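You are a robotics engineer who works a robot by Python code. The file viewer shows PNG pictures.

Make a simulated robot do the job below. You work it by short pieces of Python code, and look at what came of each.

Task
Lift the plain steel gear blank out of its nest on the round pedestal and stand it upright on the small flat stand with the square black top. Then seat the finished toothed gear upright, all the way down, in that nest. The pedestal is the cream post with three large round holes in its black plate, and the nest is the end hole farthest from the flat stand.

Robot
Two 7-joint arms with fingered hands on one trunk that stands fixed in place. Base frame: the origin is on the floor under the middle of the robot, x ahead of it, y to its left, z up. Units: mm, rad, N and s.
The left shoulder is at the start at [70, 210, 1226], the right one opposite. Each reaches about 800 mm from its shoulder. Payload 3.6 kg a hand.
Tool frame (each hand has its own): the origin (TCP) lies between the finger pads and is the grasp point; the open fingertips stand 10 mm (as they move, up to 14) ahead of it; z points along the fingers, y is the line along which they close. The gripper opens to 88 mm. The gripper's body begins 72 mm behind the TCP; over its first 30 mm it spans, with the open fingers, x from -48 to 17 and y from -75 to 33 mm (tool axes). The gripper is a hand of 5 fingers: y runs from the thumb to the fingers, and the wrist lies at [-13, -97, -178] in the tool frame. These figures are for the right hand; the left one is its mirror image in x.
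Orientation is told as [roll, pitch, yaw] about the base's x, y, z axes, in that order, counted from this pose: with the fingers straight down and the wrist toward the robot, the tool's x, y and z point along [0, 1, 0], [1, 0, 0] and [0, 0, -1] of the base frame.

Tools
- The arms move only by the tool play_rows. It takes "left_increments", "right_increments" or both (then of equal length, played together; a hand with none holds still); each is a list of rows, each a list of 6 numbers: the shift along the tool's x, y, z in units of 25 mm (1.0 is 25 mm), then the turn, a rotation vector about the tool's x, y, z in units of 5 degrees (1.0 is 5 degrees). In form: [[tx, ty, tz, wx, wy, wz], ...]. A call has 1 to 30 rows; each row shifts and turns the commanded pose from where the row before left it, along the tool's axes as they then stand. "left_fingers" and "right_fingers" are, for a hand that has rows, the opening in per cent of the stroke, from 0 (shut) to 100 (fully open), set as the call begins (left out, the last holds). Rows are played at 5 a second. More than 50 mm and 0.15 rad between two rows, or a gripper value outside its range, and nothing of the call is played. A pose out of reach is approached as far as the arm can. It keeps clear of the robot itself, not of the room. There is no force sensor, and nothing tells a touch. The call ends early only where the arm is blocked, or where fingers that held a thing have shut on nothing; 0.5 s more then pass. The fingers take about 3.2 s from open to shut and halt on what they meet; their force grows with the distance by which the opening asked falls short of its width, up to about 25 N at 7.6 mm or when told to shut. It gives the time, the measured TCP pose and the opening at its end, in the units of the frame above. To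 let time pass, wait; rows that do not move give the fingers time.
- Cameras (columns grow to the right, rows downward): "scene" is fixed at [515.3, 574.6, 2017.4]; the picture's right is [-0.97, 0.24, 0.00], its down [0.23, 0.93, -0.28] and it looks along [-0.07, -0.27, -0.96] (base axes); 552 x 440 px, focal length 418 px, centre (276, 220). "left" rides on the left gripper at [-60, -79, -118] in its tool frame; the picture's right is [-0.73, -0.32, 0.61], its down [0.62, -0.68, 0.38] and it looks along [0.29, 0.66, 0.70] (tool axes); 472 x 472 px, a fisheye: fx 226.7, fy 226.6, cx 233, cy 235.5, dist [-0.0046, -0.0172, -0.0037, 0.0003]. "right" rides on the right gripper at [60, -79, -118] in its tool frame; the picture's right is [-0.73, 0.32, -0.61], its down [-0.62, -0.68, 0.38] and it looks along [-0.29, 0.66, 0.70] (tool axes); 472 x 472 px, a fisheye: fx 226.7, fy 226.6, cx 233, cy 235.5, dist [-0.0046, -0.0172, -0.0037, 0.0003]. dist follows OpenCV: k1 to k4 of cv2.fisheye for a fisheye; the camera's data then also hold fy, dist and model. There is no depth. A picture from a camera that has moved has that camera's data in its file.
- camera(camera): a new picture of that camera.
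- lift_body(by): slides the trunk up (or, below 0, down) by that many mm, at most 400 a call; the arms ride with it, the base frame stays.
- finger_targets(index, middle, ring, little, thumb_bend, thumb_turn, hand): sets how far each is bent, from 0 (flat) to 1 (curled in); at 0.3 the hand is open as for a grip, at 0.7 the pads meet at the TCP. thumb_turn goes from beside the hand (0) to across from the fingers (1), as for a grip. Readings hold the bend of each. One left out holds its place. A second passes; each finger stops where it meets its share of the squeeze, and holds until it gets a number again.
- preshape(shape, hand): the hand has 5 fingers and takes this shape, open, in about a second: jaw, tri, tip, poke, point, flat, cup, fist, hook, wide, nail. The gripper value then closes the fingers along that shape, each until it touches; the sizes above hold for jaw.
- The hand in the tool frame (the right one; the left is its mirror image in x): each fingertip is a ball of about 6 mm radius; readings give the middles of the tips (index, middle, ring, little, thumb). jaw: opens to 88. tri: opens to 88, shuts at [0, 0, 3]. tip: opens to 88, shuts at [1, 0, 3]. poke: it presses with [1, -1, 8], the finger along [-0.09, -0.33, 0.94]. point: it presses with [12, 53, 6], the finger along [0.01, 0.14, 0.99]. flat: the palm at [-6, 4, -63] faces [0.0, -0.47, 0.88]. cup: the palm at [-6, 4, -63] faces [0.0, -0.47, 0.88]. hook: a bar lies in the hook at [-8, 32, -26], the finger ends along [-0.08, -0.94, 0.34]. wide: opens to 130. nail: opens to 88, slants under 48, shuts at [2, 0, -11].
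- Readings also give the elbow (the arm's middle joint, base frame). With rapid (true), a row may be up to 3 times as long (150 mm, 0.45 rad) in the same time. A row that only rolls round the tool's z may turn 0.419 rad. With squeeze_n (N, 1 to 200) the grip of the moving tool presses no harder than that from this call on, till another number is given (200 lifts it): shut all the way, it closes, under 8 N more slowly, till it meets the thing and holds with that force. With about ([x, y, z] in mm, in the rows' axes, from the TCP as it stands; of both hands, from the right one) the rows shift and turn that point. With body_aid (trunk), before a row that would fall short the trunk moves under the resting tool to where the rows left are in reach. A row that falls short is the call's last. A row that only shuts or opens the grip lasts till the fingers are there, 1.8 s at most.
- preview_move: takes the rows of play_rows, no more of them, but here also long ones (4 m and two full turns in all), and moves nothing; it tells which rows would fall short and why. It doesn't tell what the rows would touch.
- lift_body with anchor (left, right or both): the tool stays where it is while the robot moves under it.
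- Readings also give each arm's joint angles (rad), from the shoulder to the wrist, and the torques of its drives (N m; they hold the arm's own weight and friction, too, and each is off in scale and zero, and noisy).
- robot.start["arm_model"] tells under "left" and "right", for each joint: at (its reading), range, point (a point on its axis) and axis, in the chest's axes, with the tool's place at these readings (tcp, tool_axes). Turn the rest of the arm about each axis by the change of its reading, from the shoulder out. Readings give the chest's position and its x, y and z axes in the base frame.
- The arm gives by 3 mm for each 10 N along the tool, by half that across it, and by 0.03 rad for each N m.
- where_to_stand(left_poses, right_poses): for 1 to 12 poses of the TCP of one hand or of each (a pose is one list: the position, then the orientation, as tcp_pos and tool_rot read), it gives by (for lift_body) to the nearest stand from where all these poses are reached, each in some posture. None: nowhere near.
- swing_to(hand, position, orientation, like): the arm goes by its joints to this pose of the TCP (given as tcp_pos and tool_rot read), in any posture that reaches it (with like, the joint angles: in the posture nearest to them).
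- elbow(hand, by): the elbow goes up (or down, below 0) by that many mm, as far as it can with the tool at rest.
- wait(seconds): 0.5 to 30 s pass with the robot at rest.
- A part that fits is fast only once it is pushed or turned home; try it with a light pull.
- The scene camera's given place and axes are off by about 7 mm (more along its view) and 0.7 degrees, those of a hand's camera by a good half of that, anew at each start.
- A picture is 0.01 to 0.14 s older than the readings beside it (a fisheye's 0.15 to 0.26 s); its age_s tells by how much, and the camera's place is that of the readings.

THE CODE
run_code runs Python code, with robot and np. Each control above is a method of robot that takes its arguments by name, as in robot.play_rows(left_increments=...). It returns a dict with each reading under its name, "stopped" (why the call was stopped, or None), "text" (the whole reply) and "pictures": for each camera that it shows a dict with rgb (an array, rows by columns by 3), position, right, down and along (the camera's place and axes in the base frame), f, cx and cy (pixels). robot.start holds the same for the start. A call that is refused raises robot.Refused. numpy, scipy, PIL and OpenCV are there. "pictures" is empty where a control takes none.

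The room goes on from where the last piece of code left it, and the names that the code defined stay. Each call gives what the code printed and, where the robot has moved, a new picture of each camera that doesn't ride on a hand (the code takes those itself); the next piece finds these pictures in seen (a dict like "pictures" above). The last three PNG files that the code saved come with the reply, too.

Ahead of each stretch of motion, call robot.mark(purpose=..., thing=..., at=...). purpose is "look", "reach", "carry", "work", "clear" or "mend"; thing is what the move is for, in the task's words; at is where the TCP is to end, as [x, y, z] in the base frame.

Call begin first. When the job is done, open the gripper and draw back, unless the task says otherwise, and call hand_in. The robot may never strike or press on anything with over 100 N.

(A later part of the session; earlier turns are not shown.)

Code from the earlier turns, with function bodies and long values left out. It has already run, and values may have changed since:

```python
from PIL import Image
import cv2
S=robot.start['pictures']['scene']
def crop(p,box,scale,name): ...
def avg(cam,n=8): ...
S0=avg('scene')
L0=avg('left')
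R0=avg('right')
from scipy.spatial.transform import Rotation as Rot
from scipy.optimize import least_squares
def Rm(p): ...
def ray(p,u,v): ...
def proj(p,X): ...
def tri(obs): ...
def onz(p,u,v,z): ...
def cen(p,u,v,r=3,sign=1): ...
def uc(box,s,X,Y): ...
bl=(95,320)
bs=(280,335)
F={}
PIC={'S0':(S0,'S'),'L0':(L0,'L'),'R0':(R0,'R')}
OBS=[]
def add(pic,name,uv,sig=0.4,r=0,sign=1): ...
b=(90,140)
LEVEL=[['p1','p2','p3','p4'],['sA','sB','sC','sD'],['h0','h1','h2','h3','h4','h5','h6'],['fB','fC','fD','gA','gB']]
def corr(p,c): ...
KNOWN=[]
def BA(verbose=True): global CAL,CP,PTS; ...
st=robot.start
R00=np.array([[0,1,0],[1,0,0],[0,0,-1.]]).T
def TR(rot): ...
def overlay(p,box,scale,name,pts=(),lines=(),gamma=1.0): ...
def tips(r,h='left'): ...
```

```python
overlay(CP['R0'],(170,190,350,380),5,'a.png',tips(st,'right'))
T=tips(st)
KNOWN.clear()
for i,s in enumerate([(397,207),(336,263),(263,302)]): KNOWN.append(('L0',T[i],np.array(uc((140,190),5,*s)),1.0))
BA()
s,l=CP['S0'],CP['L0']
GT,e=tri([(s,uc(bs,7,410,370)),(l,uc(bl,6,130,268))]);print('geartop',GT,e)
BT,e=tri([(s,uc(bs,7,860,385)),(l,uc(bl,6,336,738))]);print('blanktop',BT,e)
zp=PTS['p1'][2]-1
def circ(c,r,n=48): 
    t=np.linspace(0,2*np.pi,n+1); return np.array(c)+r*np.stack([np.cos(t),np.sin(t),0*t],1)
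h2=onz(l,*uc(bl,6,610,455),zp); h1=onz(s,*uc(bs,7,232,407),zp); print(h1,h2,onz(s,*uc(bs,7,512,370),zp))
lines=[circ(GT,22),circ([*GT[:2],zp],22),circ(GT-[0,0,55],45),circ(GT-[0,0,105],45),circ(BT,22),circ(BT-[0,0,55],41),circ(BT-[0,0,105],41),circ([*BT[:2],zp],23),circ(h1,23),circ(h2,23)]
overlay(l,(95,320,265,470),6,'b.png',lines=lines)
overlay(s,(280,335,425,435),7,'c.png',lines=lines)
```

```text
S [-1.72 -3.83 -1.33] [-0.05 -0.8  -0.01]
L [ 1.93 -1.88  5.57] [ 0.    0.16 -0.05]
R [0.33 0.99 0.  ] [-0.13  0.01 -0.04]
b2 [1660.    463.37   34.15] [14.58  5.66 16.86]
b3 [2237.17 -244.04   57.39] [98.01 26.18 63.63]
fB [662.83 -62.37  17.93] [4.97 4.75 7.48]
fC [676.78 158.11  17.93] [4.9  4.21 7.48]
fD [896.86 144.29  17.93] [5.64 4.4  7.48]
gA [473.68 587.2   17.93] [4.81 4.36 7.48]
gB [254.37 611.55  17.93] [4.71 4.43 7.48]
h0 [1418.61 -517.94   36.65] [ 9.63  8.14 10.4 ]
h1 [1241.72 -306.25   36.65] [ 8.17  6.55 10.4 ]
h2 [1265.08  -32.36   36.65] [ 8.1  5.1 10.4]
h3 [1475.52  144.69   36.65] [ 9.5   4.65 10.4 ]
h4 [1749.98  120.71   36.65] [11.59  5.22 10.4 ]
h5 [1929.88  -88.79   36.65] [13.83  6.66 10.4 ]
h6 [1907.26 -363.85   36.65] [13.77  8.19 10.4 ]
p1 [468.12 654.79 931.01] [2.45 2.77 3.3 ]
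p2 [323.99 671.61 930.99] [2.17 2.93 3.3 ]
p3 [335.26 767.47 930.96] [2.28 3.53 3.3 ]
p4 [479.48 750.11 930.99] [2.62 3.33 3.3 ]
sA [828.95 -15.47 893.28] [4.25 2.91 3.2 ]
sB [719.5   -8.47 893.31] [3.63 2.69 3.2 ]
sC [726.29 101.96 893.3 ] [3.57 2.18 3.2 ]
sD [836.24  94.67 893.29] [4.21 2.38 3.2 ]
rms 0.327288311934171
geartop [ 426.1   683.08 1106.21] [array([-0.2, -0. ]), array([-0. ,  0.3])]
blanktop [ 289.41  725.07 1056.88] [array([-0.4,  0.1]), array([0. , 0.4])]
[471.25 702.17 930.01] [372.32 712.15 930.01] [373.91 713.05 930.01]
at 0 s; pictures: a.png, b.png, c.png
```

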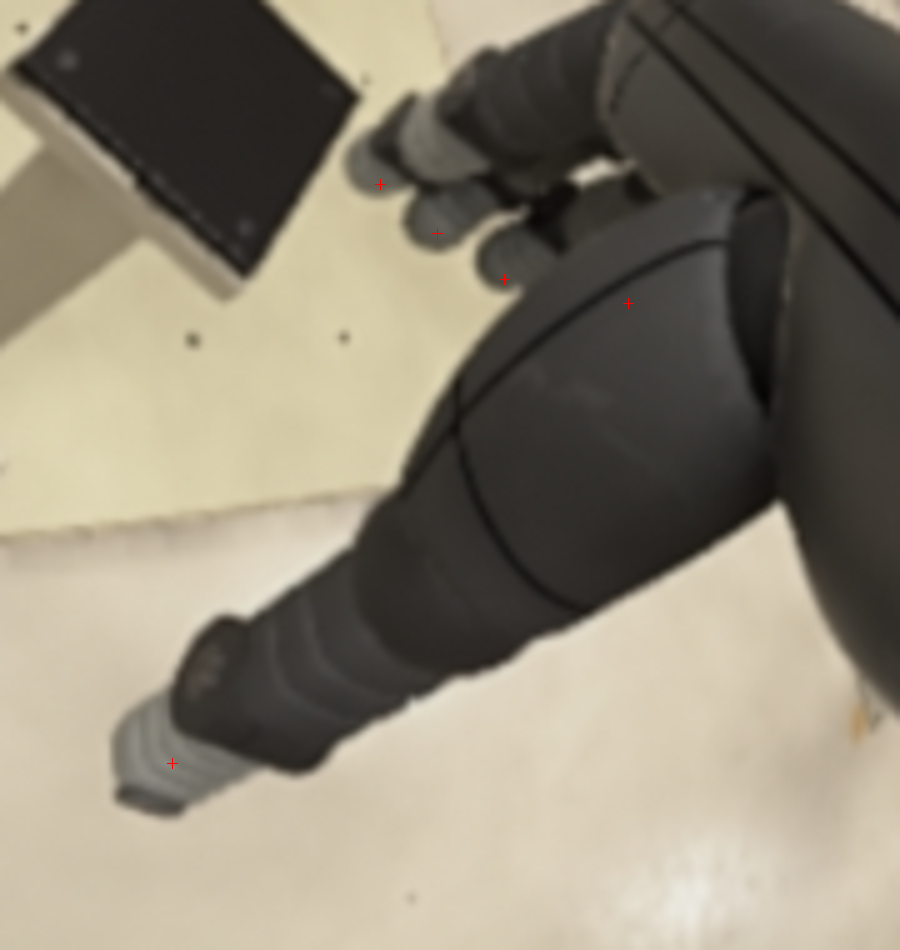

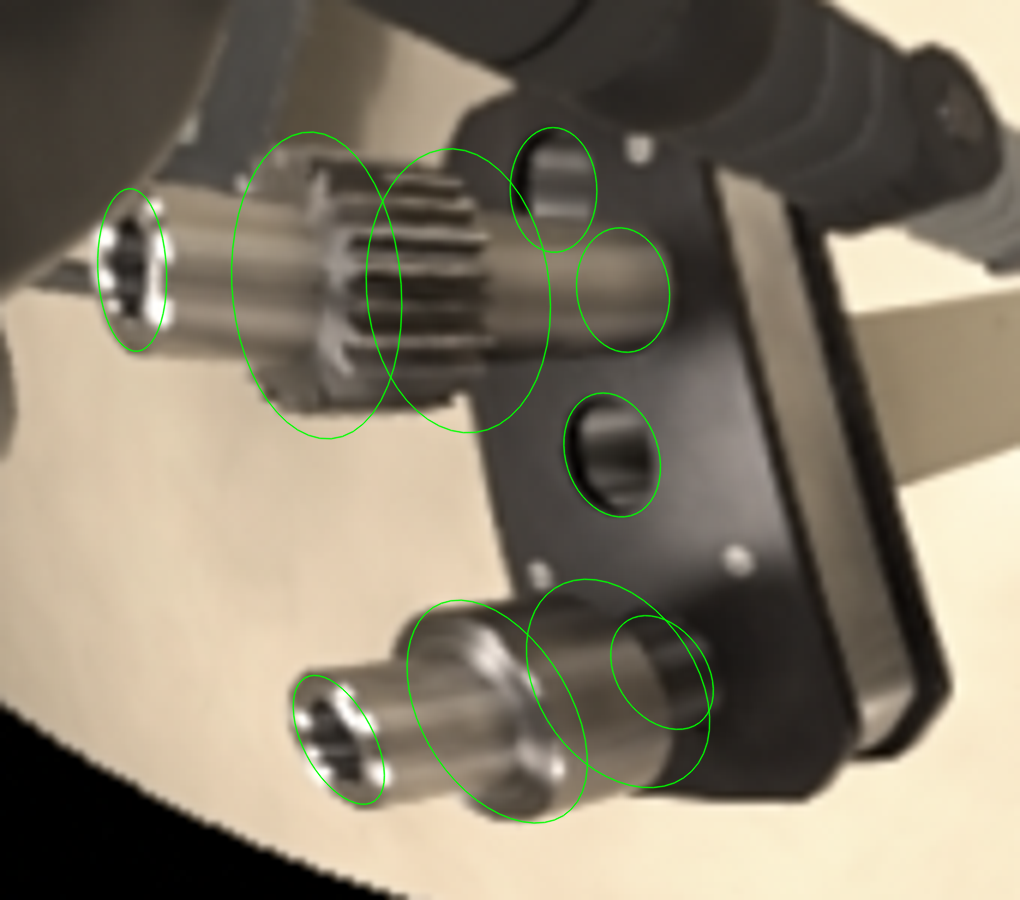

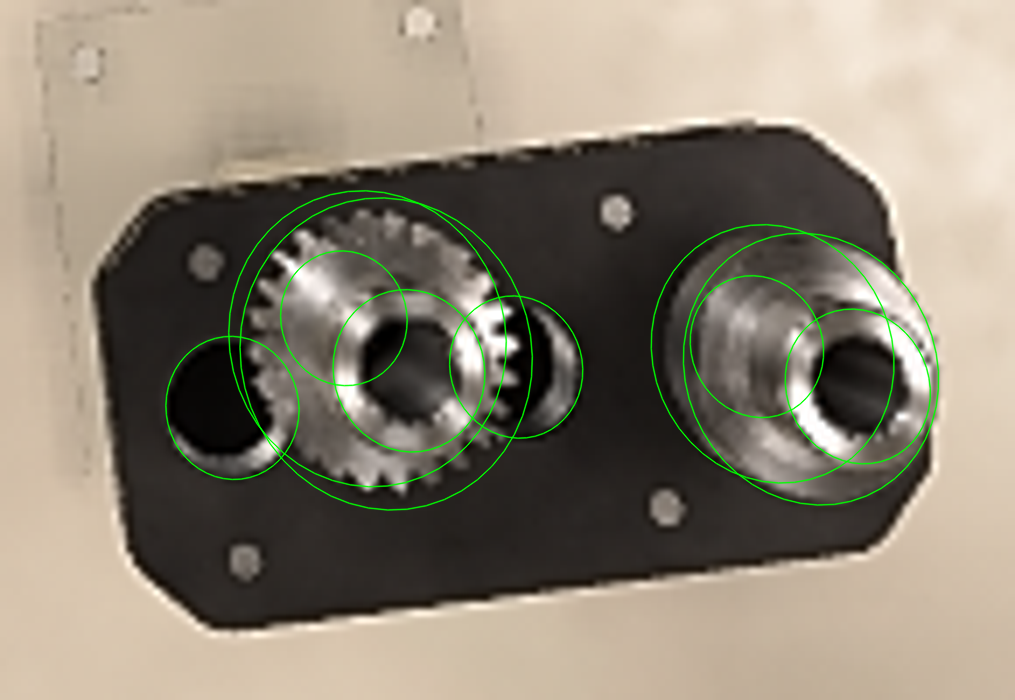

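```python
T=tips(st,'right')
for i,s_ in enumerate([(380,163),(438,216),(510,257)]): KNOWN.append(('R0',T[i],np.array(uc((170,190),5,*s_)),1.0))
BA()
AM=st['arm_model']['left']; qa=np.array(AM['at']); AP=np.array(AM['point']); AX=np.array(AM['axis']); AX/=np.linalg.norm(AX,axis=1)[:,None]; RG=np.array(AM['range'])
CH=np.array(st['chest position']); CA=np.array(st['chest axes']).T
def fk(q,dz=0):
    R=np.eye(3);t=np.zeros(3);pts=[]
    for i in range(7):
        pts.append(R@AP[i]+t)
        Ri=Rot.from_rotvec(AX[i]*(q[i]-qa[i])).as_matrix(); t=t+R@(AP[i]-Ri@AP[i]); R=R@Ri
    c=CH+[0,0,dz]
    return c+CA@(R@np.array(AM['tcp'])+t), CA@R@np.array(AM['tool_axes']).T, c+np.array(pts)@CA.T
print(fk(qa)[0])
for e in [0.035,0.1,0.2,0.3,0.4,0.5,0.7,0.9]:
    q=qa.copy();q[3]=e;P=fk(q)[2];print(e,np.linalg.norm(P[5]-P[1]))
SC=np.mean([PTS[k] for k in LEVEL[1]],0);print(SC)
def ori(yaw,ty=0,tx=0): # degrees: yaw about base z, tilt about tool y, then tool x
    return Rot.from_euler('z',yaw,degrees=True).as_matrix()@R00@Rot.from_euler('YX',[ty,tx],degrees=True).as_matrix()
def rpy(R): return Rot.from_matrix(R@R00.T).as_euler('xyz')
sh=fk(qa)[2][1]
for ty in [0,20,30,40,45,60,90,-20,-30,-40,-45,-60,-90]:
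    best=min((np.linalg.norm((SC+ori(y,ty)@[13,-97,-178]-sh)[:2]),y) for y in range(-90,90))
    R_=ori(best[1],ty)
    w=robot.where_to_stand(left_poses=[[*map(float,SC+[0,0,150]),*map(float,rpy(R_))]])
    print(ty,best,R_[:,2],R_[:,0],w['text'][:200])
```

```text
S [-2.24 -5.69 -0.72] [-0.12 -0.69  0.11]
L [ 2.13 -1.62  4.55] [0.02 0.18 0.13]
R [-0.47  3.24  0.37] [-0.19 -0.01  0.08]
b2 [1657.86  461.52   33.4 ] [14.28  5.44 16.78]
b3 [2229.43 -246.18   57.38] [97.18 26.   63.37]
fB [659.54 -61.38  17.91] [4.64 4.22 7.44]
fC [674.09 158.86  17.91] [4.65 3.82 7.44]
fD [893.97 144.51  17.91] [5.39 4.03 7.44]
gA [472.07 588.52  17.91] [4.69 4.24 7.44]
gB [252.76 613.49  17.91] [4.57 4.26 7.44]
h0 [1413.76 -518.46   35.43] [ 8.96  7.25 10.24]
h1 [1237.7  -306.71   35.43] [ 7.65  5.77 10.24]
h2 [1261.77  -33.07   35.43] [ 7.67  4.51 10.24]
h3 [1472.71  143.37   35.43] [ 9.07  4.17 10.24]
h4 [1746.86  118.77   35.43] [11.06  4.72 10.24]
h5 [1925.39  -90.96   35.43] [13.13  6.02 10.24]
h6 [1901.48 -365.48   35.43] [12.92  7.41 10.24]
p1 [467.49 654.35 932.51] [2.4  2.77 3.21]
p2 [323.59 671.57 932.5 ] [2.06 2.94 3.21]
p3 [335.09 767.35 932.48] [2.21 3.53 3.21]
p4 [479.08 749.59 932.5 ] [2.59 3.33 3.21]
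sA [826.65 -16.57 892.13] [3.97 2.03 3.15]
sB [717.15  -9.34 892.16] [3.36 1.73 3.15]
sC [724.31 100.98 892.16] [3.35 1.37 3.15]
sD [834.09  93.46 892.13] [3.95 1.57 3.15]
rms 0.34169040017265534
[ 397.55  418.68 1148.94]
0.035 598.8661268800001
0.1 600.1018031159214
0.2 600.7658207361488
0.3 599.9292372844268
0.4 597.5941468327336
0.5 593.7663964973303
0.7 581.6749752058738
0.9 563.7760424239464
[775.55  42.14 892.14]
0 (np.float64(628.5158037911276), -6) [ 0.  0. -1.] [0.1  0.99 0.  ] by: None
20 (np.float64(617.8594718026103), -40) [ 0.22  0.26 -0.94] [0.6  0.72 0.34] by: None
30 (np.float64(602.0730620424685), -52) [ 0.39  0.31 -0.87] [0.68 0.53 0.5 ] by: None
40 (np.float64(583.8389788190142), -61) [ 0.56  0.31 -0.77] [0.67 0.37 0.64] by: None
45 (np.float64(574.6572842248664), -64) [ 0.64  0.31 -0.71] [0.64 0.31 0.71] by: None
60 (np.float64(549.7179756376851), -70) [ 0.81  0.3  -0.5 ] [0.47 0.17 0.87] by: -100.0
90 (np.float64(523.6696678997662), -75) [ 0.97  0.26 -0.  ] [0. 0. 1.] by: -100.0
-20 (np.float64(604.9276444467718), 24) [ 0.14 -0.31 -0.94] [-0.38  0.86 -0.34] by: None
-30 (np.float64(586.885362201319), 33) [ 0.27 -0.42 -0.87] [-0.47  0.73 -0.5 ] by: None
-40 (np.float64(568.6576082115905), 39) [ 0.4  -0.5  -0.77] [-0.48  0.6  -0.64] by: 0.0
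-45 (np.float64(560.1007920348941), 41) [ 0.46 -0.53 -0.71] [-0.46  0.53 -0.71] by: 0.0
-60 (np.float64(538.726079434408), 45) [ 0.61 -0.61 -0.5 ] [-0.35  0.35 -0.87] by: -100.0
-90 (np.float64(523.6679522152881), 48) [ 0.74 -0.67 -0.  ] [-0.  0. -1.] by: -200.0
at 0 s; pictures: scene
```

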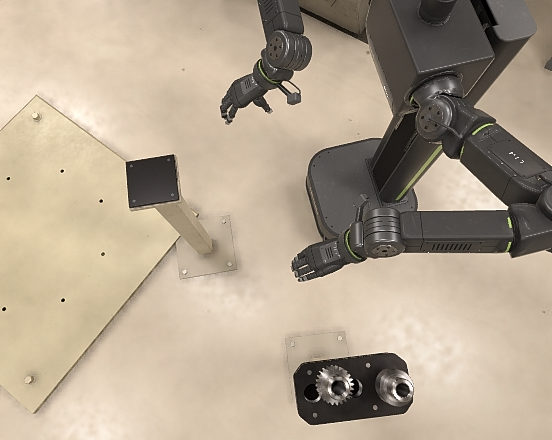

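```python
from scipy.interpolate import CubicSpline, PchipInterpolator
from scipy.spatial.transform import RotationSpline, Slerp
cur=dict(st)
def pose(h='left',r=None):
    r=r or cur; return np.array(r[h+'_tcp_pos'],float),TR(r[h+'_tool_rot'])
def path(way,n=None,v=30,w=0.085,ease=True):
    P=np.array([p for p,_ in way],float); Rs=Rot.from_matrix([r for _,r in way])
    d=np.maximum(np.linalg.norm(np.diff(P,axis=0),axis=1)/v,(Rs[:-1].inv()*Rs[1:]).magnitude()/w)+1e-6
    s=np.r_[0,np.cumsum(d)]
    if n is None: n=max(2,int(np.ceil(s[-1]*(1.3 if ease else 1))))
    t=np.linspace(0,1,n+1)
    if ease:
        tt=np.linspace(0,1,401); vv=np.minimum(1,np.minimum(tt,1-tt)/0.25+0.05); c=np.r_[0,np.cumsum((vv[1:]+vv[:-1])/2)]; t=np.interp(t,tt,c/c[-1])
    u=np.clip(t*s[-1],0,s[-1])
    return list(zip(PchipInterpolator(s,P)(u),Slerp(s,Rs)(u).as_matrix()))
def rows(ps):
    out=[]
    for (p0,r0),(p1,r1) in zip(ps[:-1],ps[1:]):
        out.append([*map(float,r0.T@(p1-p0)/25),*map(float,np.degrees(Rot.from_matrix(r0.T@r1).as_rotvec())/5)])
    return out
def show(r,h='left'):
    print('t',r['time_s'],'stopped',r['stopped'])
    for k in ['tcp_pos','tool_rot','width','bend','fingertips','joint angles','joint torques','elbow']: print(' ',k,r[h+'_'+k])
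    print('  chest',r['chest position'])
LOG=[]
def play(**kw):
    global cur
    cur=robot.play_rows(**kw); LOG.append(cur); return cur
s,l=CP['S0'],CP['L0']
GT,e=tri([(s,uc(bs,7,410,370)),(l,uc(bl,6,130,268))]);print('geartop',GT,e)
BT,e=tri([(s,uc(bs,7,860,385)),(l,uc(bl,6,336,738))]);print('blanktop',BT,e)
RB=ori(85,-42); RS=ori(40,-42)
gp=BT+[0,0,-17]; pre=gp-RB[:,2]*65+[0,0,10]
way=[pose(),(pre,RB),(gp,RB),(gp+[0,0,80],RB),(np.array([340,560,gp[2]+85]),ori(75,-42)),(SC+[0,0,200],RS),(SC+[0,0,155],RS)]
pv=robot.preview_move(left_increments=rows(way[:5]));print(pv['text'])
rway=[pose('right'),(np.array([520,-230,1120.]),ori(15))]
pv=robot.preview_move(right_increments=rows(rway));print(pv['text'])
pv=robot.preview_move(left_increments=rows(way),right_increments=rows(rway)+[[0]*6]*5);print(pv['text'])
```

```text
geartop [ 425.79  682.5  1107.38] [array([-0.2, -0. ]), array([-0. ,  0.3])]
blanktop [ 289.32  724.85 1058.37] [array([-0.4,  0.1]), array([0. , 0.4])]
every row is in reach
left fingertips at the last pose, as now bent (base frame): [[357.0, 605.0, 1130.0], [348.0, 609.0, 1120.0], [336.0, 612.0, 1113.0], [316.0, 615.0, 1116.0], [327.0, 511.0, 1127.0]]
every row is in reach
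right fingertips at the last pose, as now bent (base frame): [[564.0, -213.0, 1120.0], [569.0, -226.0, 1119.0], [573.0, -240.0, 1122.0], [574.0, -253.0, 1138.0], [470.0, -243.0, 1120.0]]
every row is in reach
left fingertips at the last pose, as now bent (base frame): [[815.0, 69.0, 1050.0], [810.0, 77.0, 1040.0], [802.0, 86.0, 1033.0], [787.0, 101.0, 1036.0], [736.0, 8.0, 1047.0]]
right fingertips at the last pose, as now bent (base frame): [[564.0, -213.0, 1120.0], [569.0, -226.0, 1119.0], [573.0, -240.0, 1122.0], [574.0, -253.0, 1138.0], [470.0, -243.0, 1120.0]]
at 0 s; pictures: scene
```

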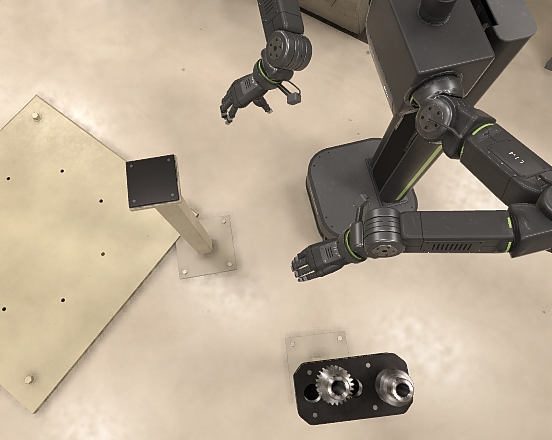

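```python
robot.mark(purpose='reach',thing='plain steel gear blank',at=[float(x) for x in gp])
cur=robot.preshape(shape='tri',hand='left'); show(cur)
lp=path([pose(),(np.array([290,600,1135.]),ori(55,-27)),(pre,RB)],n=20)
rp=path([pose('right'),(np.array([520,-200,1090.]),ori(15))],n=20)
r=play(left_increments=rows(lp),right_increments=rows(rp)); show(r); show(r,'right')
L1=avg('left');R1=avg('right');S1=avg('scene'); r1=r
crop(L1,(0,0,472,472),2,'a.png');crop(R1,(0,0,472,472),2,'b.png')
```

```text
t 0.9 stopped None
  tcp_pos [400.3, 420.1, 1146.8]
  tool_rot [-0.003, 0.0, 0.001]
  width 86.4
  bend [0.31, 0.3, 0.92, 0.92, 0.3, 0.97]
  fingertips [[-7.5, 50.0, 2.1], [7.2, 50.2, 3.2], [20.5, -7.8, -41.6], [30.1, -7.6, -46.1], [0.0, -49.2, 1.2]]
  joint angles [0.576, 2.087, -0.531, 2.152, -1.379, 0.813, -2.763]
  joint torques [3.06, 9.14, 5.64, -2.52, -0.09, -0.44, 0.02]
  elbow [14.7, 484.0, 1352.9]
  chest [1.3, 1.9, 1226.4]
t 6.3 stopped None
  tcp_pos [242.1, 727.1, 1099.9]
  tool_rot [-0.728, -0.002, 1.486]
  width 86.4
  bend [0.31, 0.3, 0.95, 0.96, 0.3, 0.97]
  fingertips [[-7.5, 50.0, 2.1], [7.2, 50.2, 3.2], [20.9, -5.9, -45.8], [31.3, -7.4, -51.8], [0.0, -49.2, 1.2]]
  joint angles [0.761, 2.351, -1.489, 1.733, -1.187, 0.073, -2.012]
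  joint torques [-1.58, 9.97, 5.43, -2.78, 0.04, -0.69, 0.04]
  elbow [-63.9, 451.3, 1368.2]
  chest [1.9, 0.6, 1225.7]
t 6.3 stopped None
  tcp_pos [519.4, -200.2, 1090.1]
  tool_rot [0.0, -0.001, 0.261]
  width 87.9
  bend [0.3, 0.3, 0.3, 0.3, 0.3, 0.97]
  fingertips [[5.4, 48.6, 1.8], [-8.7, 50.3, 3.0], [-23.1, 50.3, 0.4], [-36.8, 47.7, -16.8], [-0.4, -49.9, 1.7]]
  joint angles [2.08, 1.018, -2.044, 2.051, -1.843, 0.96, -2.257]
  joint torques [9.63, -3.53, 5.7, -1.82, -0.33, -0.32, 0.01]
  elbow [237.6, -458.3, 1303.3]
  chest [1.9, 0.6, 1225.7]
at 6 s; pictures: scene, a.png, b.png
```

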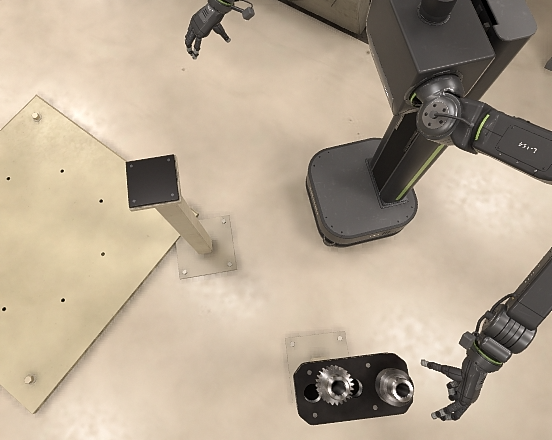

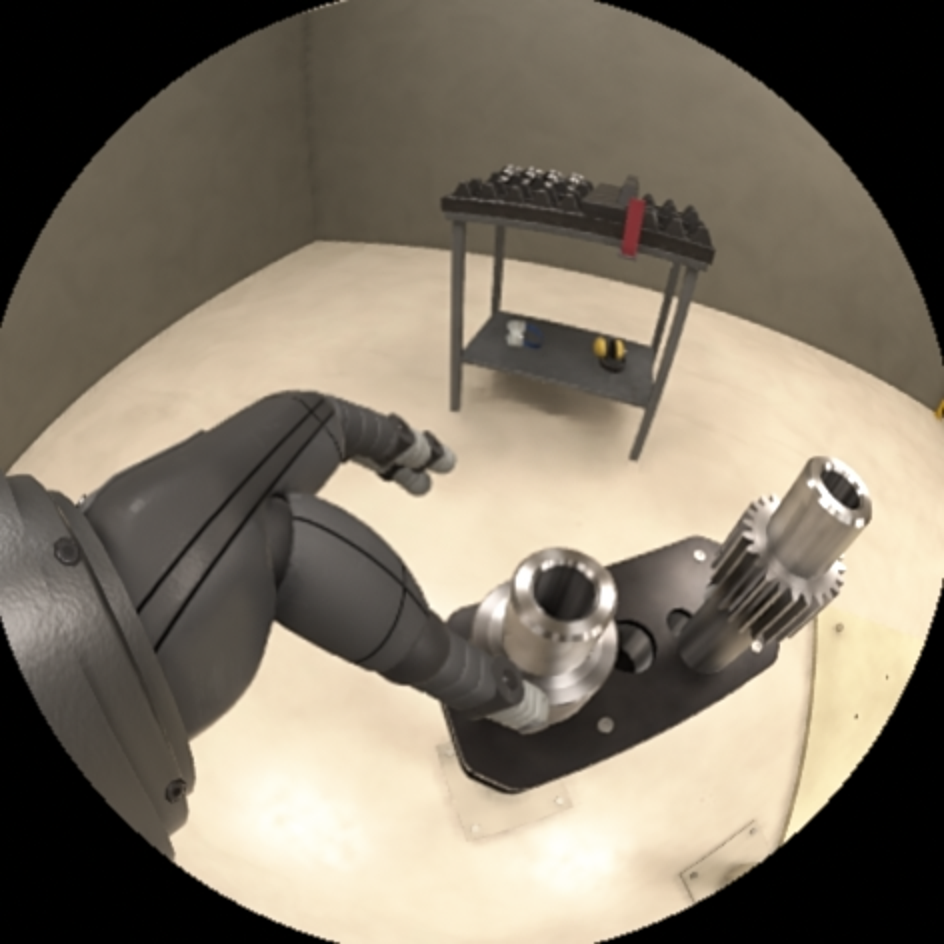

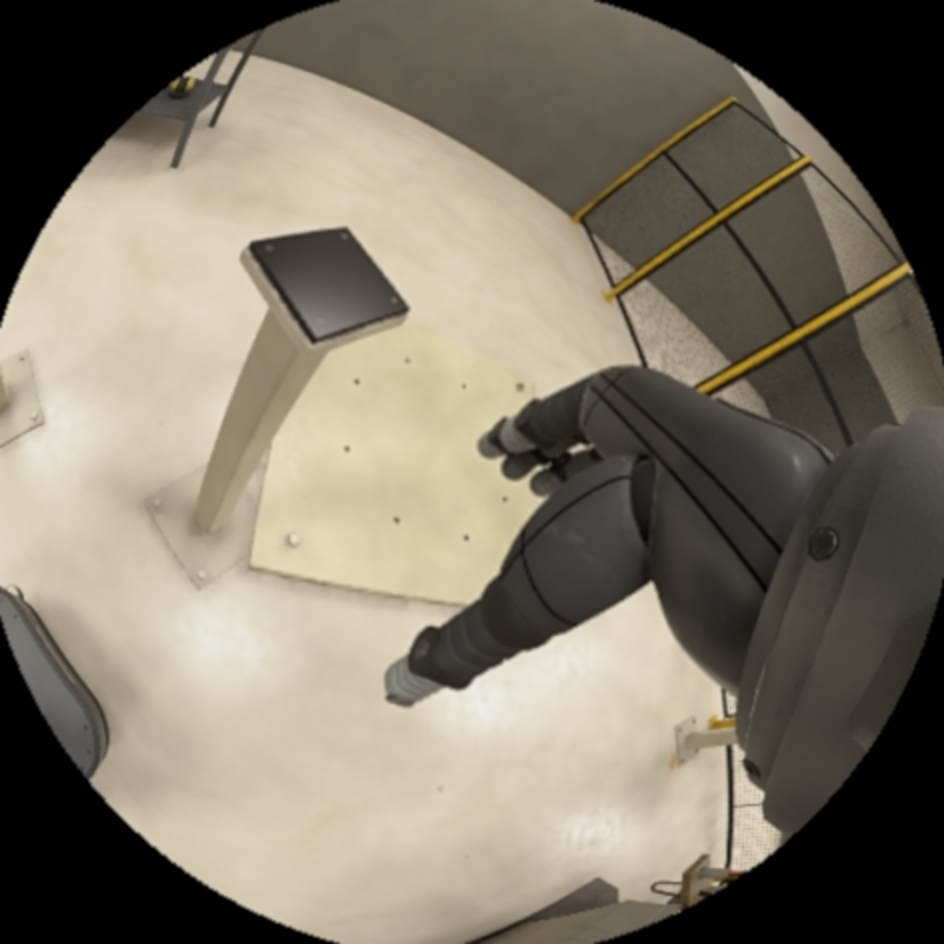

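```python
PIC['L1']=(L1,'L');PIC['R1']=(R1,'R');PIC['S1']=(S1,'S')
def auto(pic,names,r=3,sign=1,sig=0.3,tol=3):
    p=corr(PIC[pic][0],CAL[PIC[pic][1]])
    for n in names:
        u=proj(p,PTS[n])[0]; c=cen(p,*u,r=r,sign=sign); print(pic,n,u,c-u)
        if np.linalg.norm(c-u)<tol: OBS.append((pic,n,c,sig))
auto('L1',['p2','p4'],5); auto('L1',['h3','h4'],3,-1)
auto('R1',['sA','sB','sC','sD'],2,sig=0.4,tol=2); auto('R1',['h0','h1','h2','h3','h4','h5'],3,-1)
l1=corr(L1,CAL['L'])
zp=PTS['p1'][2]-1
def part(T,zb,rs=21.5,rb=39.5,a=47,b=87): return [circ(T-[0,0,2],rs),circ(T-[0,0,a],rb),circ(T-[0,0,a],rs),circ(T-[0,0,b],rb),circ([*T[:2],zb],rs)]
overlay(l1,(210,215,440,405),4.5,'a.png',pts=[PTS[k] for k in LEVEL[0]],lines=part(BT,zp)+part(GT,zp))
crop(L1,(210,215,440,405),4.5,'b.png')
overlay(corr(S1,CAL['S']),(405,345,485,430),10,'c.png',tips(r1))
```

```text
L1 p2 [302.28 360.3 ] [0.12 1.97]
L1 p4 [349.14 276.33] [0.23 0.99]
L1 h3 [428.27 357.68] [-0.51  0.1 ]
L1 h4 [443.63 338.06] [-0.63  0.13]
R1 sA [196.6  149.87] [ 0.1  -0.09]
R1 sB [160.06 160.35] [-0.76  0.19]
R1 sC [134.34 123.15] [-0.07  0.41]
R1 sD [171.77 117.46] [ 0.53 -0.4 ]
R1 h0 [232.89 268.75] [-0.19 -0.28]
R1 h1 [198.06 259.93] [-0.17 -0.39]
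R1 h2 [173.14 224.23] [-0.07 -0.25]
R1 h3 [178.08 190.43] [-0.11 -0.08]
R1 h4 [203.44 180.17] [-0.17 -0.31]
R1 h5 [231.61 192.7 ] [-0.09 -0.  ]
at 6 s; pictures: a.png, b.png, c.png
```

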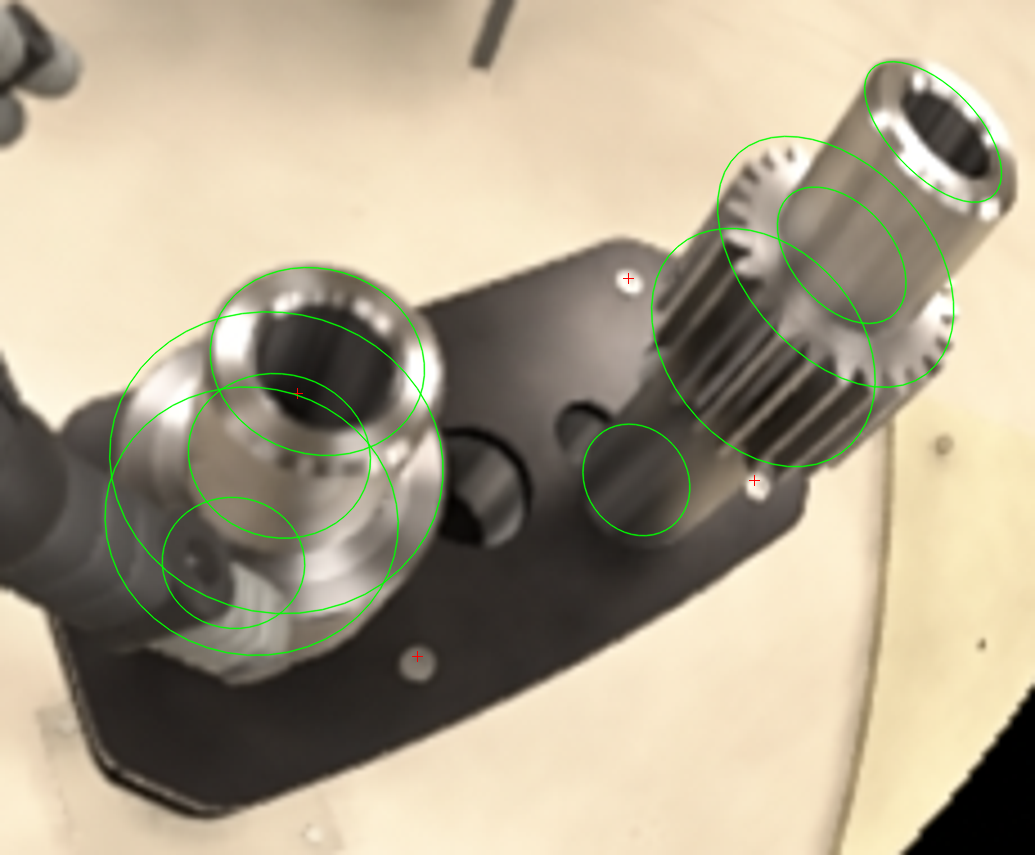

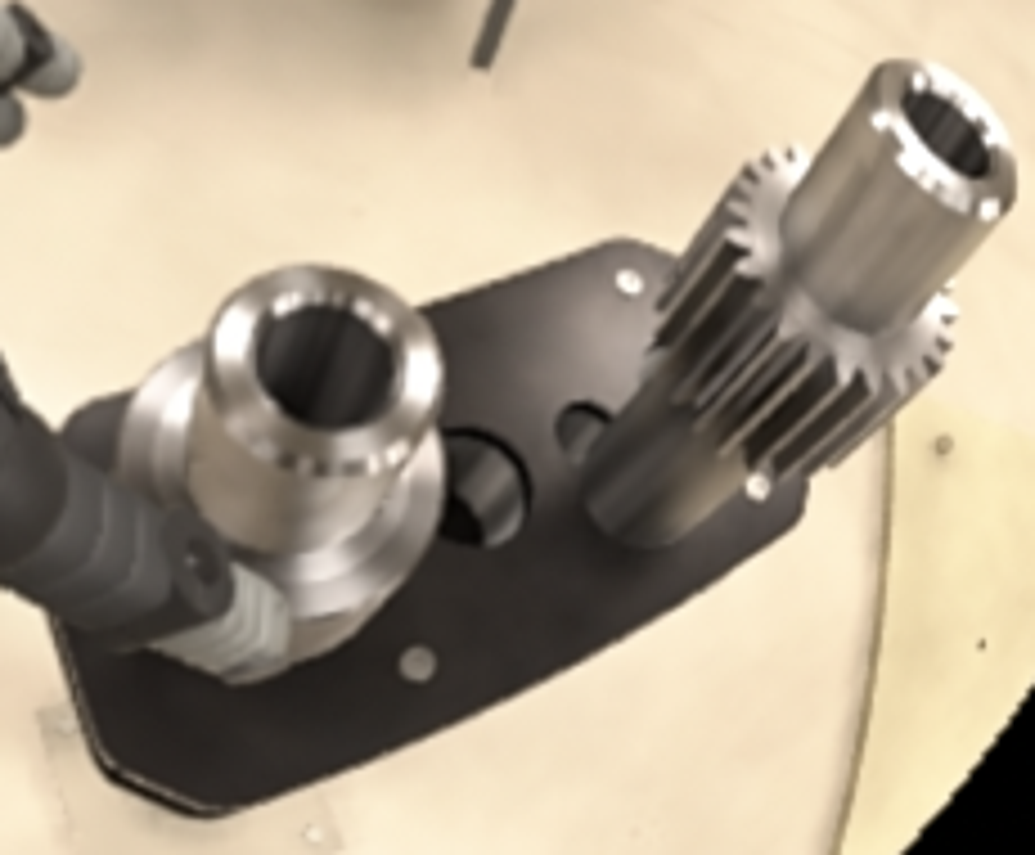

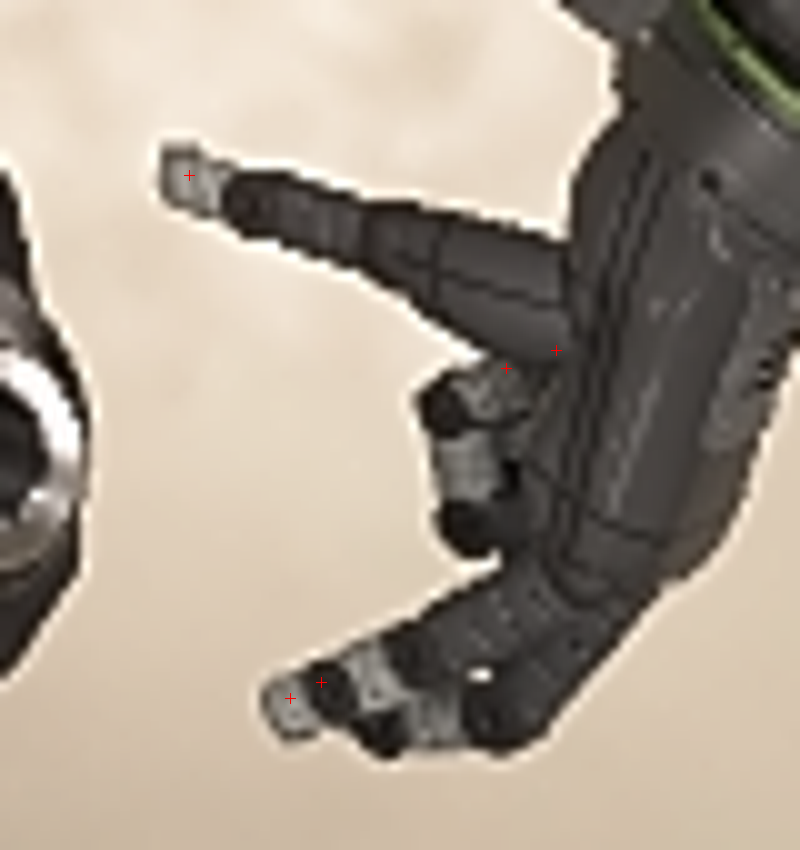

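```python
b=(210,215)
add('L1','p1',uc(b,4.5,757,487),0.5)
add('L1','BT',uc(b,4.5,326,363),0.5); add('L1','GT',uc(b,4.5,947,134),0.5)
add('L1','b2',uc(b,4.5,943,445),1.0)
add('S0','GT',uc(bs,7,410,370),0.5);add('L0','GT',uc(bl,6,130,268),0.6)
add('S0','BT',uc(bs,7,860,385),0.5);add('L0','BT',uc(bl,6,336,738),0.6)
T=tips(r1)
KNOWN.append(('S1',T[0],np.array(uc((405,345),10,294,708)),0.7))
KNOWN.append(('S1',T[4],np.array(uc((405,345),10,190,181)),0.7))
BA()
BT,GT=PTS['BT'],PTS['GT']; zp=PTS['p1'][2]-1
ln=part(BT,zp,22.5,39,47,87)+part(GT,zp,22.5,39,47,87)+[circ(BT,12.5),circ(GT,12.5)]
overlay(CP['L1'],(210,215,440,405),4.5,'a.png',lines=ln)
overlay(CP['L0'],(95,320,265,470),6,'b.png',lines=ln)
overlay(CP['S0'],(280,335,425,435),7,'c.png',lines=ln)
```

```text
S [-3.84 -6.61  1.43] [-0.14 -0.64 -0.03]
L [ 2.35 -2.45  5.25] [-0.07  0.21  0.08]
R [0.05 3.14 1.02] [-0.18 -0.11  0.04]
BT [ 289.28  722.69 1059.27] [0.84 1.01 1.59]
GT [ 425.38  680.39 1107.55] [1.02 0.95 1.2 ]
b2 [1652.63  463.58   36.71] [11.77  3.93 13.41]
b3 [2226.63 -242.23   56.22] [95.59 25.15 62.26]
fB [658.88 -60.46  18.5 ] [3.73 3.59 6.83]
fC [673.   159.49  18.51] [3.7  3.14 6.83]
fD [892.53 145.63  18.5 ] [4.33 3.26 6.83]
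gA [470.41 588.03  18.51] [3.59 3.16 6.83]
gB [251.25 612.56  18.5 ] [3.44 3.12 6.83]
h0 [1412.49 -514.76   35.6 ] [6.35 4.88 6.38]
h1 [1236.61 -303.78   35.6 ] [5.4  3.83 6.38]
h2 [1260.17  -30.93   35.6 ] [5.38 2.92 6.38]
h3 [1470.24  145.62   35.6 ] [6.31 2.66 6.38]
h4 [1743.61  121.92   35.6 ] [7.72 3.01 6.38]
h5 [1921.54  -87.94   35.59] [9.31 4.06 6.38]
h6 [1898.2  -361.47   35.6 ] [9.38 5.25 6.38]
p1 [466.91 652.94 933.25] [0.95 0.9  1.32]
p2 [323.17 669.83 933.23] [0.74 0.82 1.33]
p3 [334.63 765.53 933.22] [0.88 1.07 1.33]
p4 [478.4  748.19 933.24] [1.02 1.02 1.33]
sA [827.1  -15.98 891.44] [2.11 1.35 1.56]
sB [717.28  -8.82 891.45] [1.83 1.19 1.55]
sC [724.55 101.17 891.44] [1.76 1.11 1.56]
sD [834.5   93.92 891.46] [2.02 1.23 1.56]
rms 0.3955947470320686
at 6 s; pictures: a.png, b.png, c.png
```

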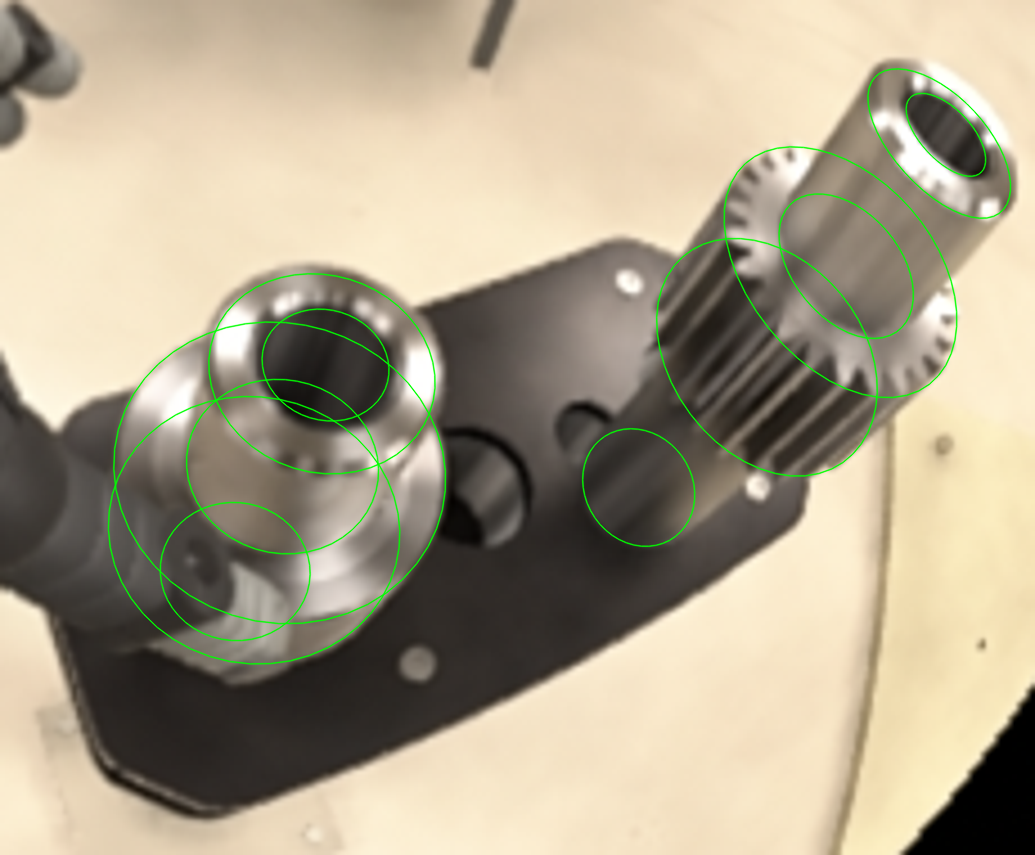

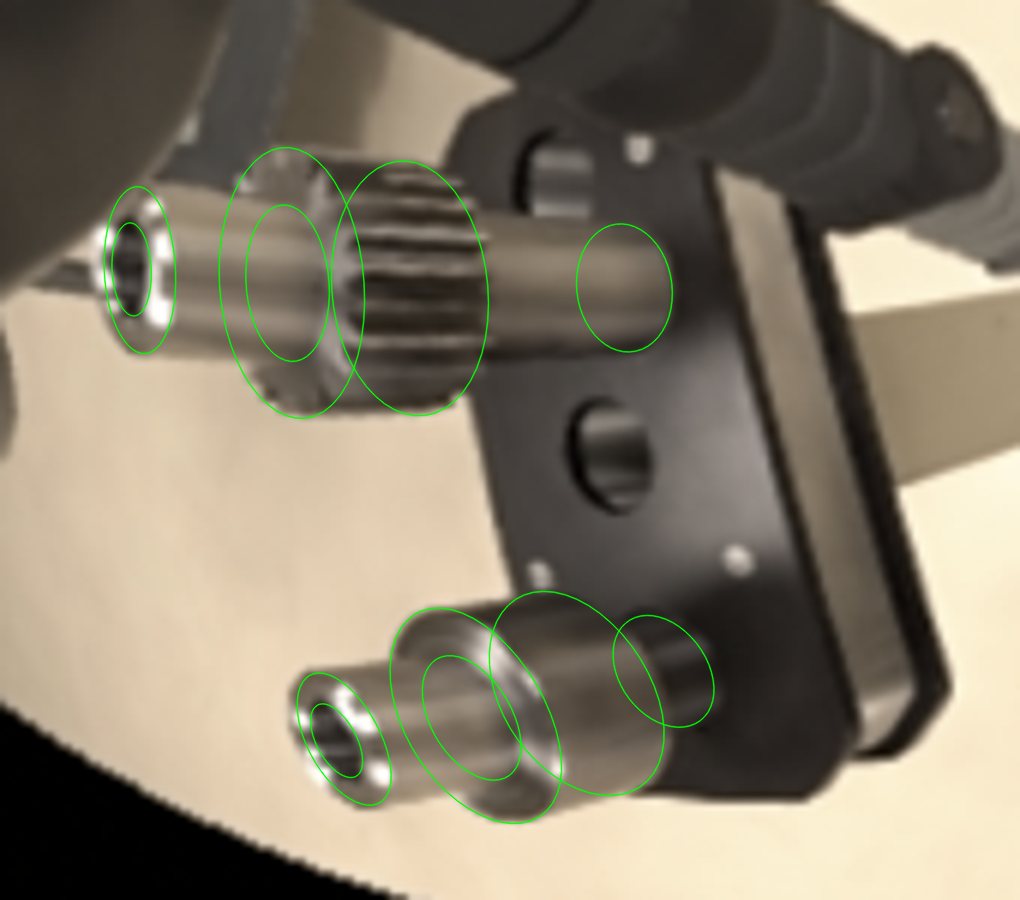

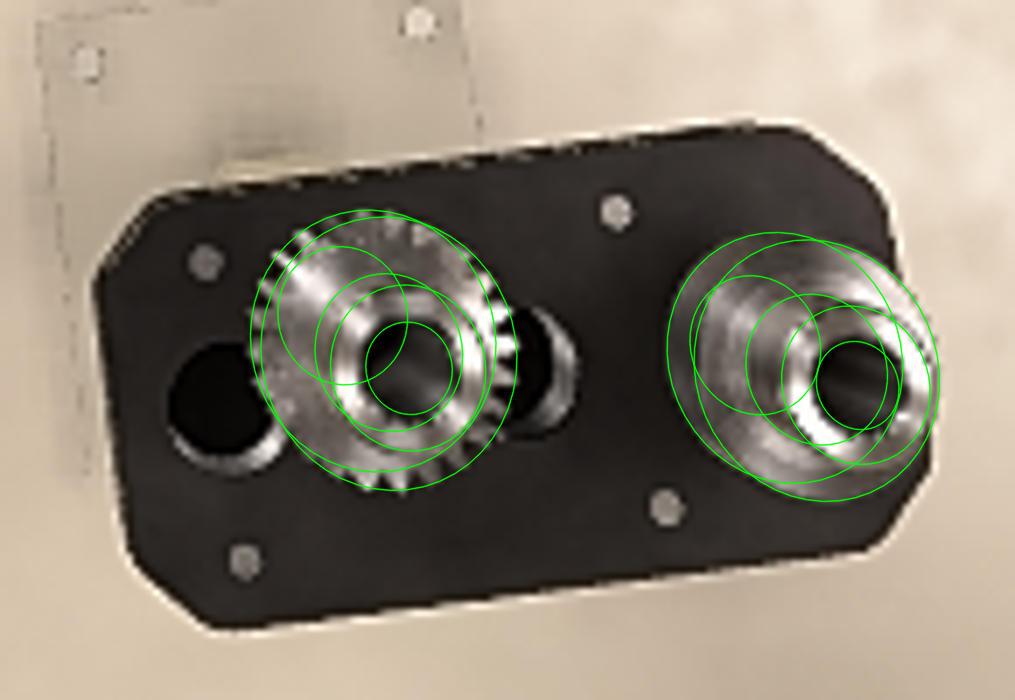

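```python
gp=np.array([BT[0]-0.3,BT[1],1037.5])-RB@[0,0.3,4]
robot.mark(purpose='reach',thing='plain steel gear blank',at=[float(x) for x in gp])
r=play(left_increments=rows(path([pose(),(gp,RB)],n=8)),left_fingers=80); show(r); print(gp)
L2=avg('left',4); r2=r
l2=corr(L2,CAL['L'])
overlay(l2,(150,180,400,400),4,'a.png',pts=tips(r),lines=part(BT,zp,22.5,39,47,87)+[circ(BT,13.3)])
```

```text
t 8.5 stopped None
  tcp_pos [289.6, 723.7, 1041.9]
  tool_rot [-0.736, -0.002, 1.483]
  width 71.6
  bend [0.38, 0.38, 0.95, 0.96, 0.37, 0.98]
  fingertips [[-7.0, 40.6, 3.6], [7.7, 40.6, 5.0], [20.9, -5.9, -45.8], [29.5, -7.0, -52.8], [-0.1, -41.3, 2.5]]
  joint angles [0.309, 2.196, -1.386, 1.698, -0.965, -0.251, -1.997]
  joint torques [1.12, 13.2, 2.97, -3.72, 0.05, -0.67, 0.0]
  elbow [29.3, 472.3, 1375.9]
  chest [2.4, 0.7, 1225.7]
[ 286.29  722.62 1040.47]
at 8 s; pictures: scene, a.png
```

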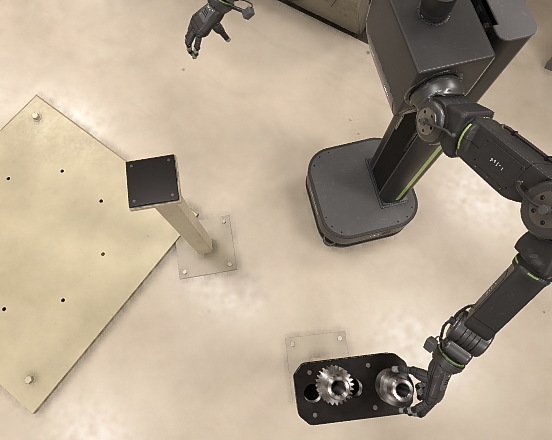

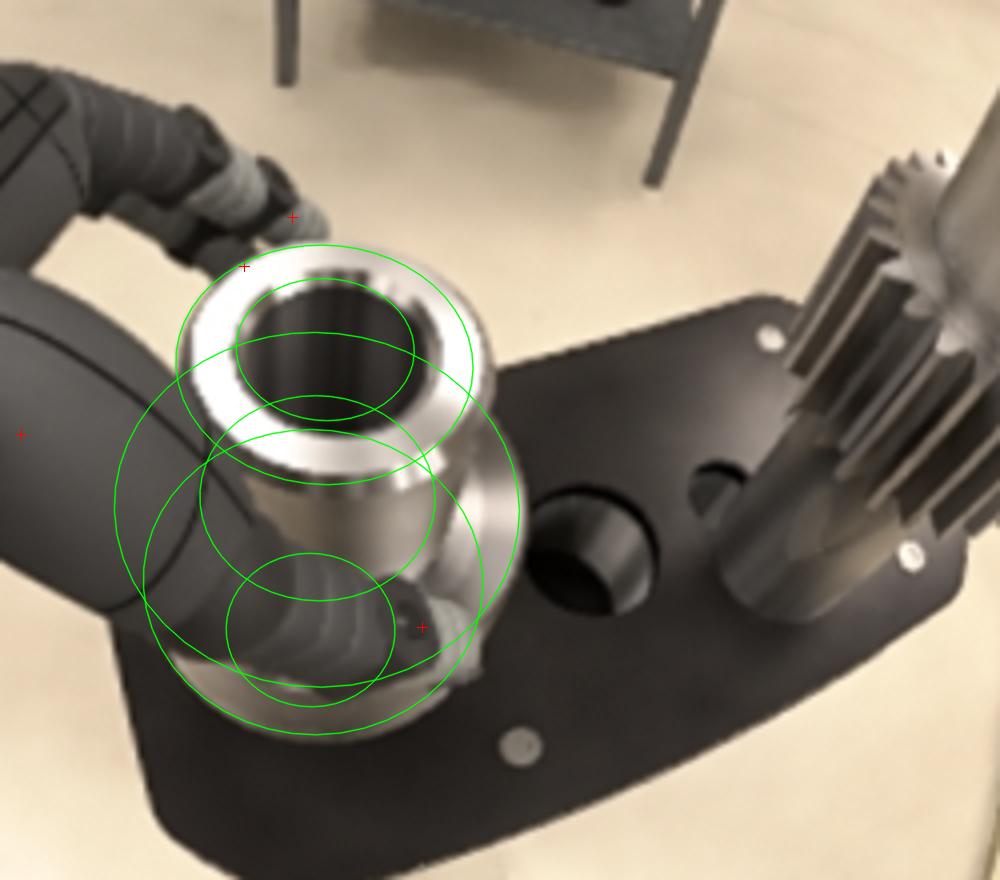

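```python
c=robot.camera(camera='left'); print(c['text'])
p_,R_=pose(); print(R_.T@(L2['position']-p_), pose('left',r1)[1].T@(L1['position']-pose('left',r1)[0]))
print(rows(path([pose('left',r1),(gp,RB)],n=8)), pre)
S2=avg('scene')
overlay(corr(S2,CAL['S']),(365,345,465,430),10,'a.png',tips(r2),lines=[circ(BT,13.3),circ(BT,22.5)])
```

```text
taken
[ -60.76  -81.5  -117.07] [ -61.94  -79.55 -117.81]
[[0.01237734372809055, -0.0016235411487571783, 0.14316686835859366, 0.0017412768039879842, -0.002797228085506715, 0.0002804104656784813], [0.03299590205451917, -0.0042588885450142375, 0.38057786676661, 0.004628894170601312, -0.007435964660641267, 0.0007454244879286502], [0.04168349145913286, -0.005150236477716311, 0.47718879636182643, 0.005804256013293246, -0.009324093618358714, 0.0009347015522618779], [0.04207134758395163, -0.004911956119935452, 0.47715726984800455, 0.005804256013293266, -0.009324093618357657, 0.0009347015522615318], [0.042459197312880274, -0.004673723477789018, 0.47712530706476614, 0.005804256013293329, -0.00932409361835916, 0.0009347015522617663], [0.04284704028706561, -0.004435538771711228, 0.4770929080417048, 0.005804256013293079, -0.009324093618357966, 0.0009347015522615015], [0.034479813727736085, -0.003347428272106825, 0.38045540806501604, 0.004628894170601331, -0.007435964660639703, 0.0007454244879286939], [0.013063250972360593, -0.0012022568961933687, 0.14311007222281935, 0.0017412768039880792, -0.0027972280855057476, 0.00028041046567855006]] [ 245.99  728.64 1099.68]
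at 8 s; pictures: a.png
```

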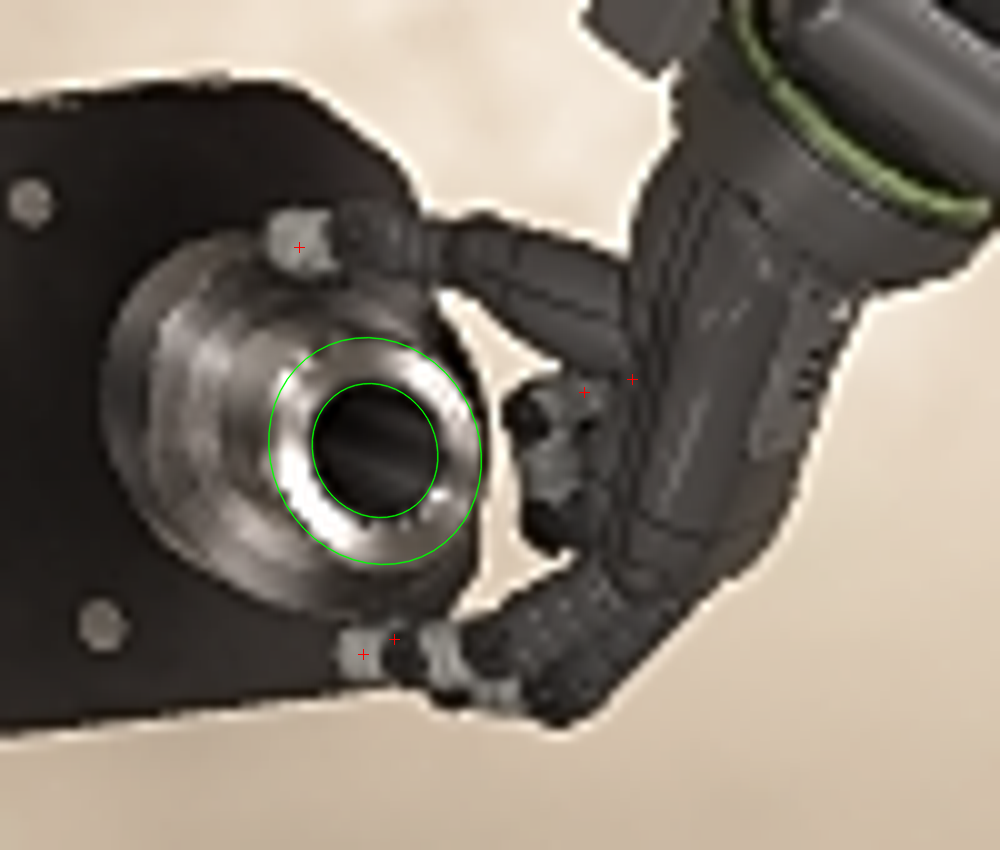

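```python
pv=robot.preview_move(left_increments=[[0]*6]); print(pv['text'],pv.keys()); print(tips(r2))
L2b=avg('left'); print(L2b['position'],L2['position'],Rot.from_matrix(Rm(L2b).T@Rm(L2)).as_rotvec())
for P_,r_ in [(L0,st),(L1,r1),(L2,r2)]:
    p_,R_=pose('left',r_); print(R_.T@(P_['position']-p_), np.degrees(Rot.from_matrix(R_.T@Rm(P_)).as_rotvec()))
PIC['L2']=(L2b,'L'); auto('L2',['p1','p2','p4'],6)
overlay(corr(L2b,CAL['L']),(150,180,400,400),4,'a.png',pts=[PTS[k] for k in LEVEL[0]],lines=[circ(BT-[0,0,1],22.5),circ(BT,13.3)])
```

```text
every row is in reach
left fingertips at the last pose, as now bent (base frame): [[301.0, 764.0, 1044.0], [291.0, 765.0, 1035.0], [243.0, 722.0, 1062.0], [232.0, 722.0, 1061.0], [288.0, 683.0, 1040.0]] dict_keys(['stopped', 'text', 'every row is in reach', 'left fingertips at the last pose, as now bent (base frame)', 'pictures'])
[[ 300.74  763.47 1044.01]
 [ 290.82  764.37 1033.11]
 [ 243.02  721.84 1061.8 ]
 [ 231.89  721.71 1061.22]
 [ 287.72  682.41 1040.03]]
[ 249.   645.2 1169.3] [ 249.   645.2 1169.3] [0. 0. 0.]
[ -61.04  -78.36 -118.64] [ -39.31  -45.58 -136.06]
[ -61.94  -79.55 -117.81] [ -39.43  -45.78 -135.93]
[ -60.76  -81.5  -117.07] [ -39.36  -45.68 -136.18]
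L2 p1 [376.27 317.8 ] [0.96 0.62]
L2 p2 [278.22 365.46] [1.62 0.91]
L2 p4 [341.3  263.22] [1.15 1.3 ]
at 8 s; pictures: scene, a.png
```

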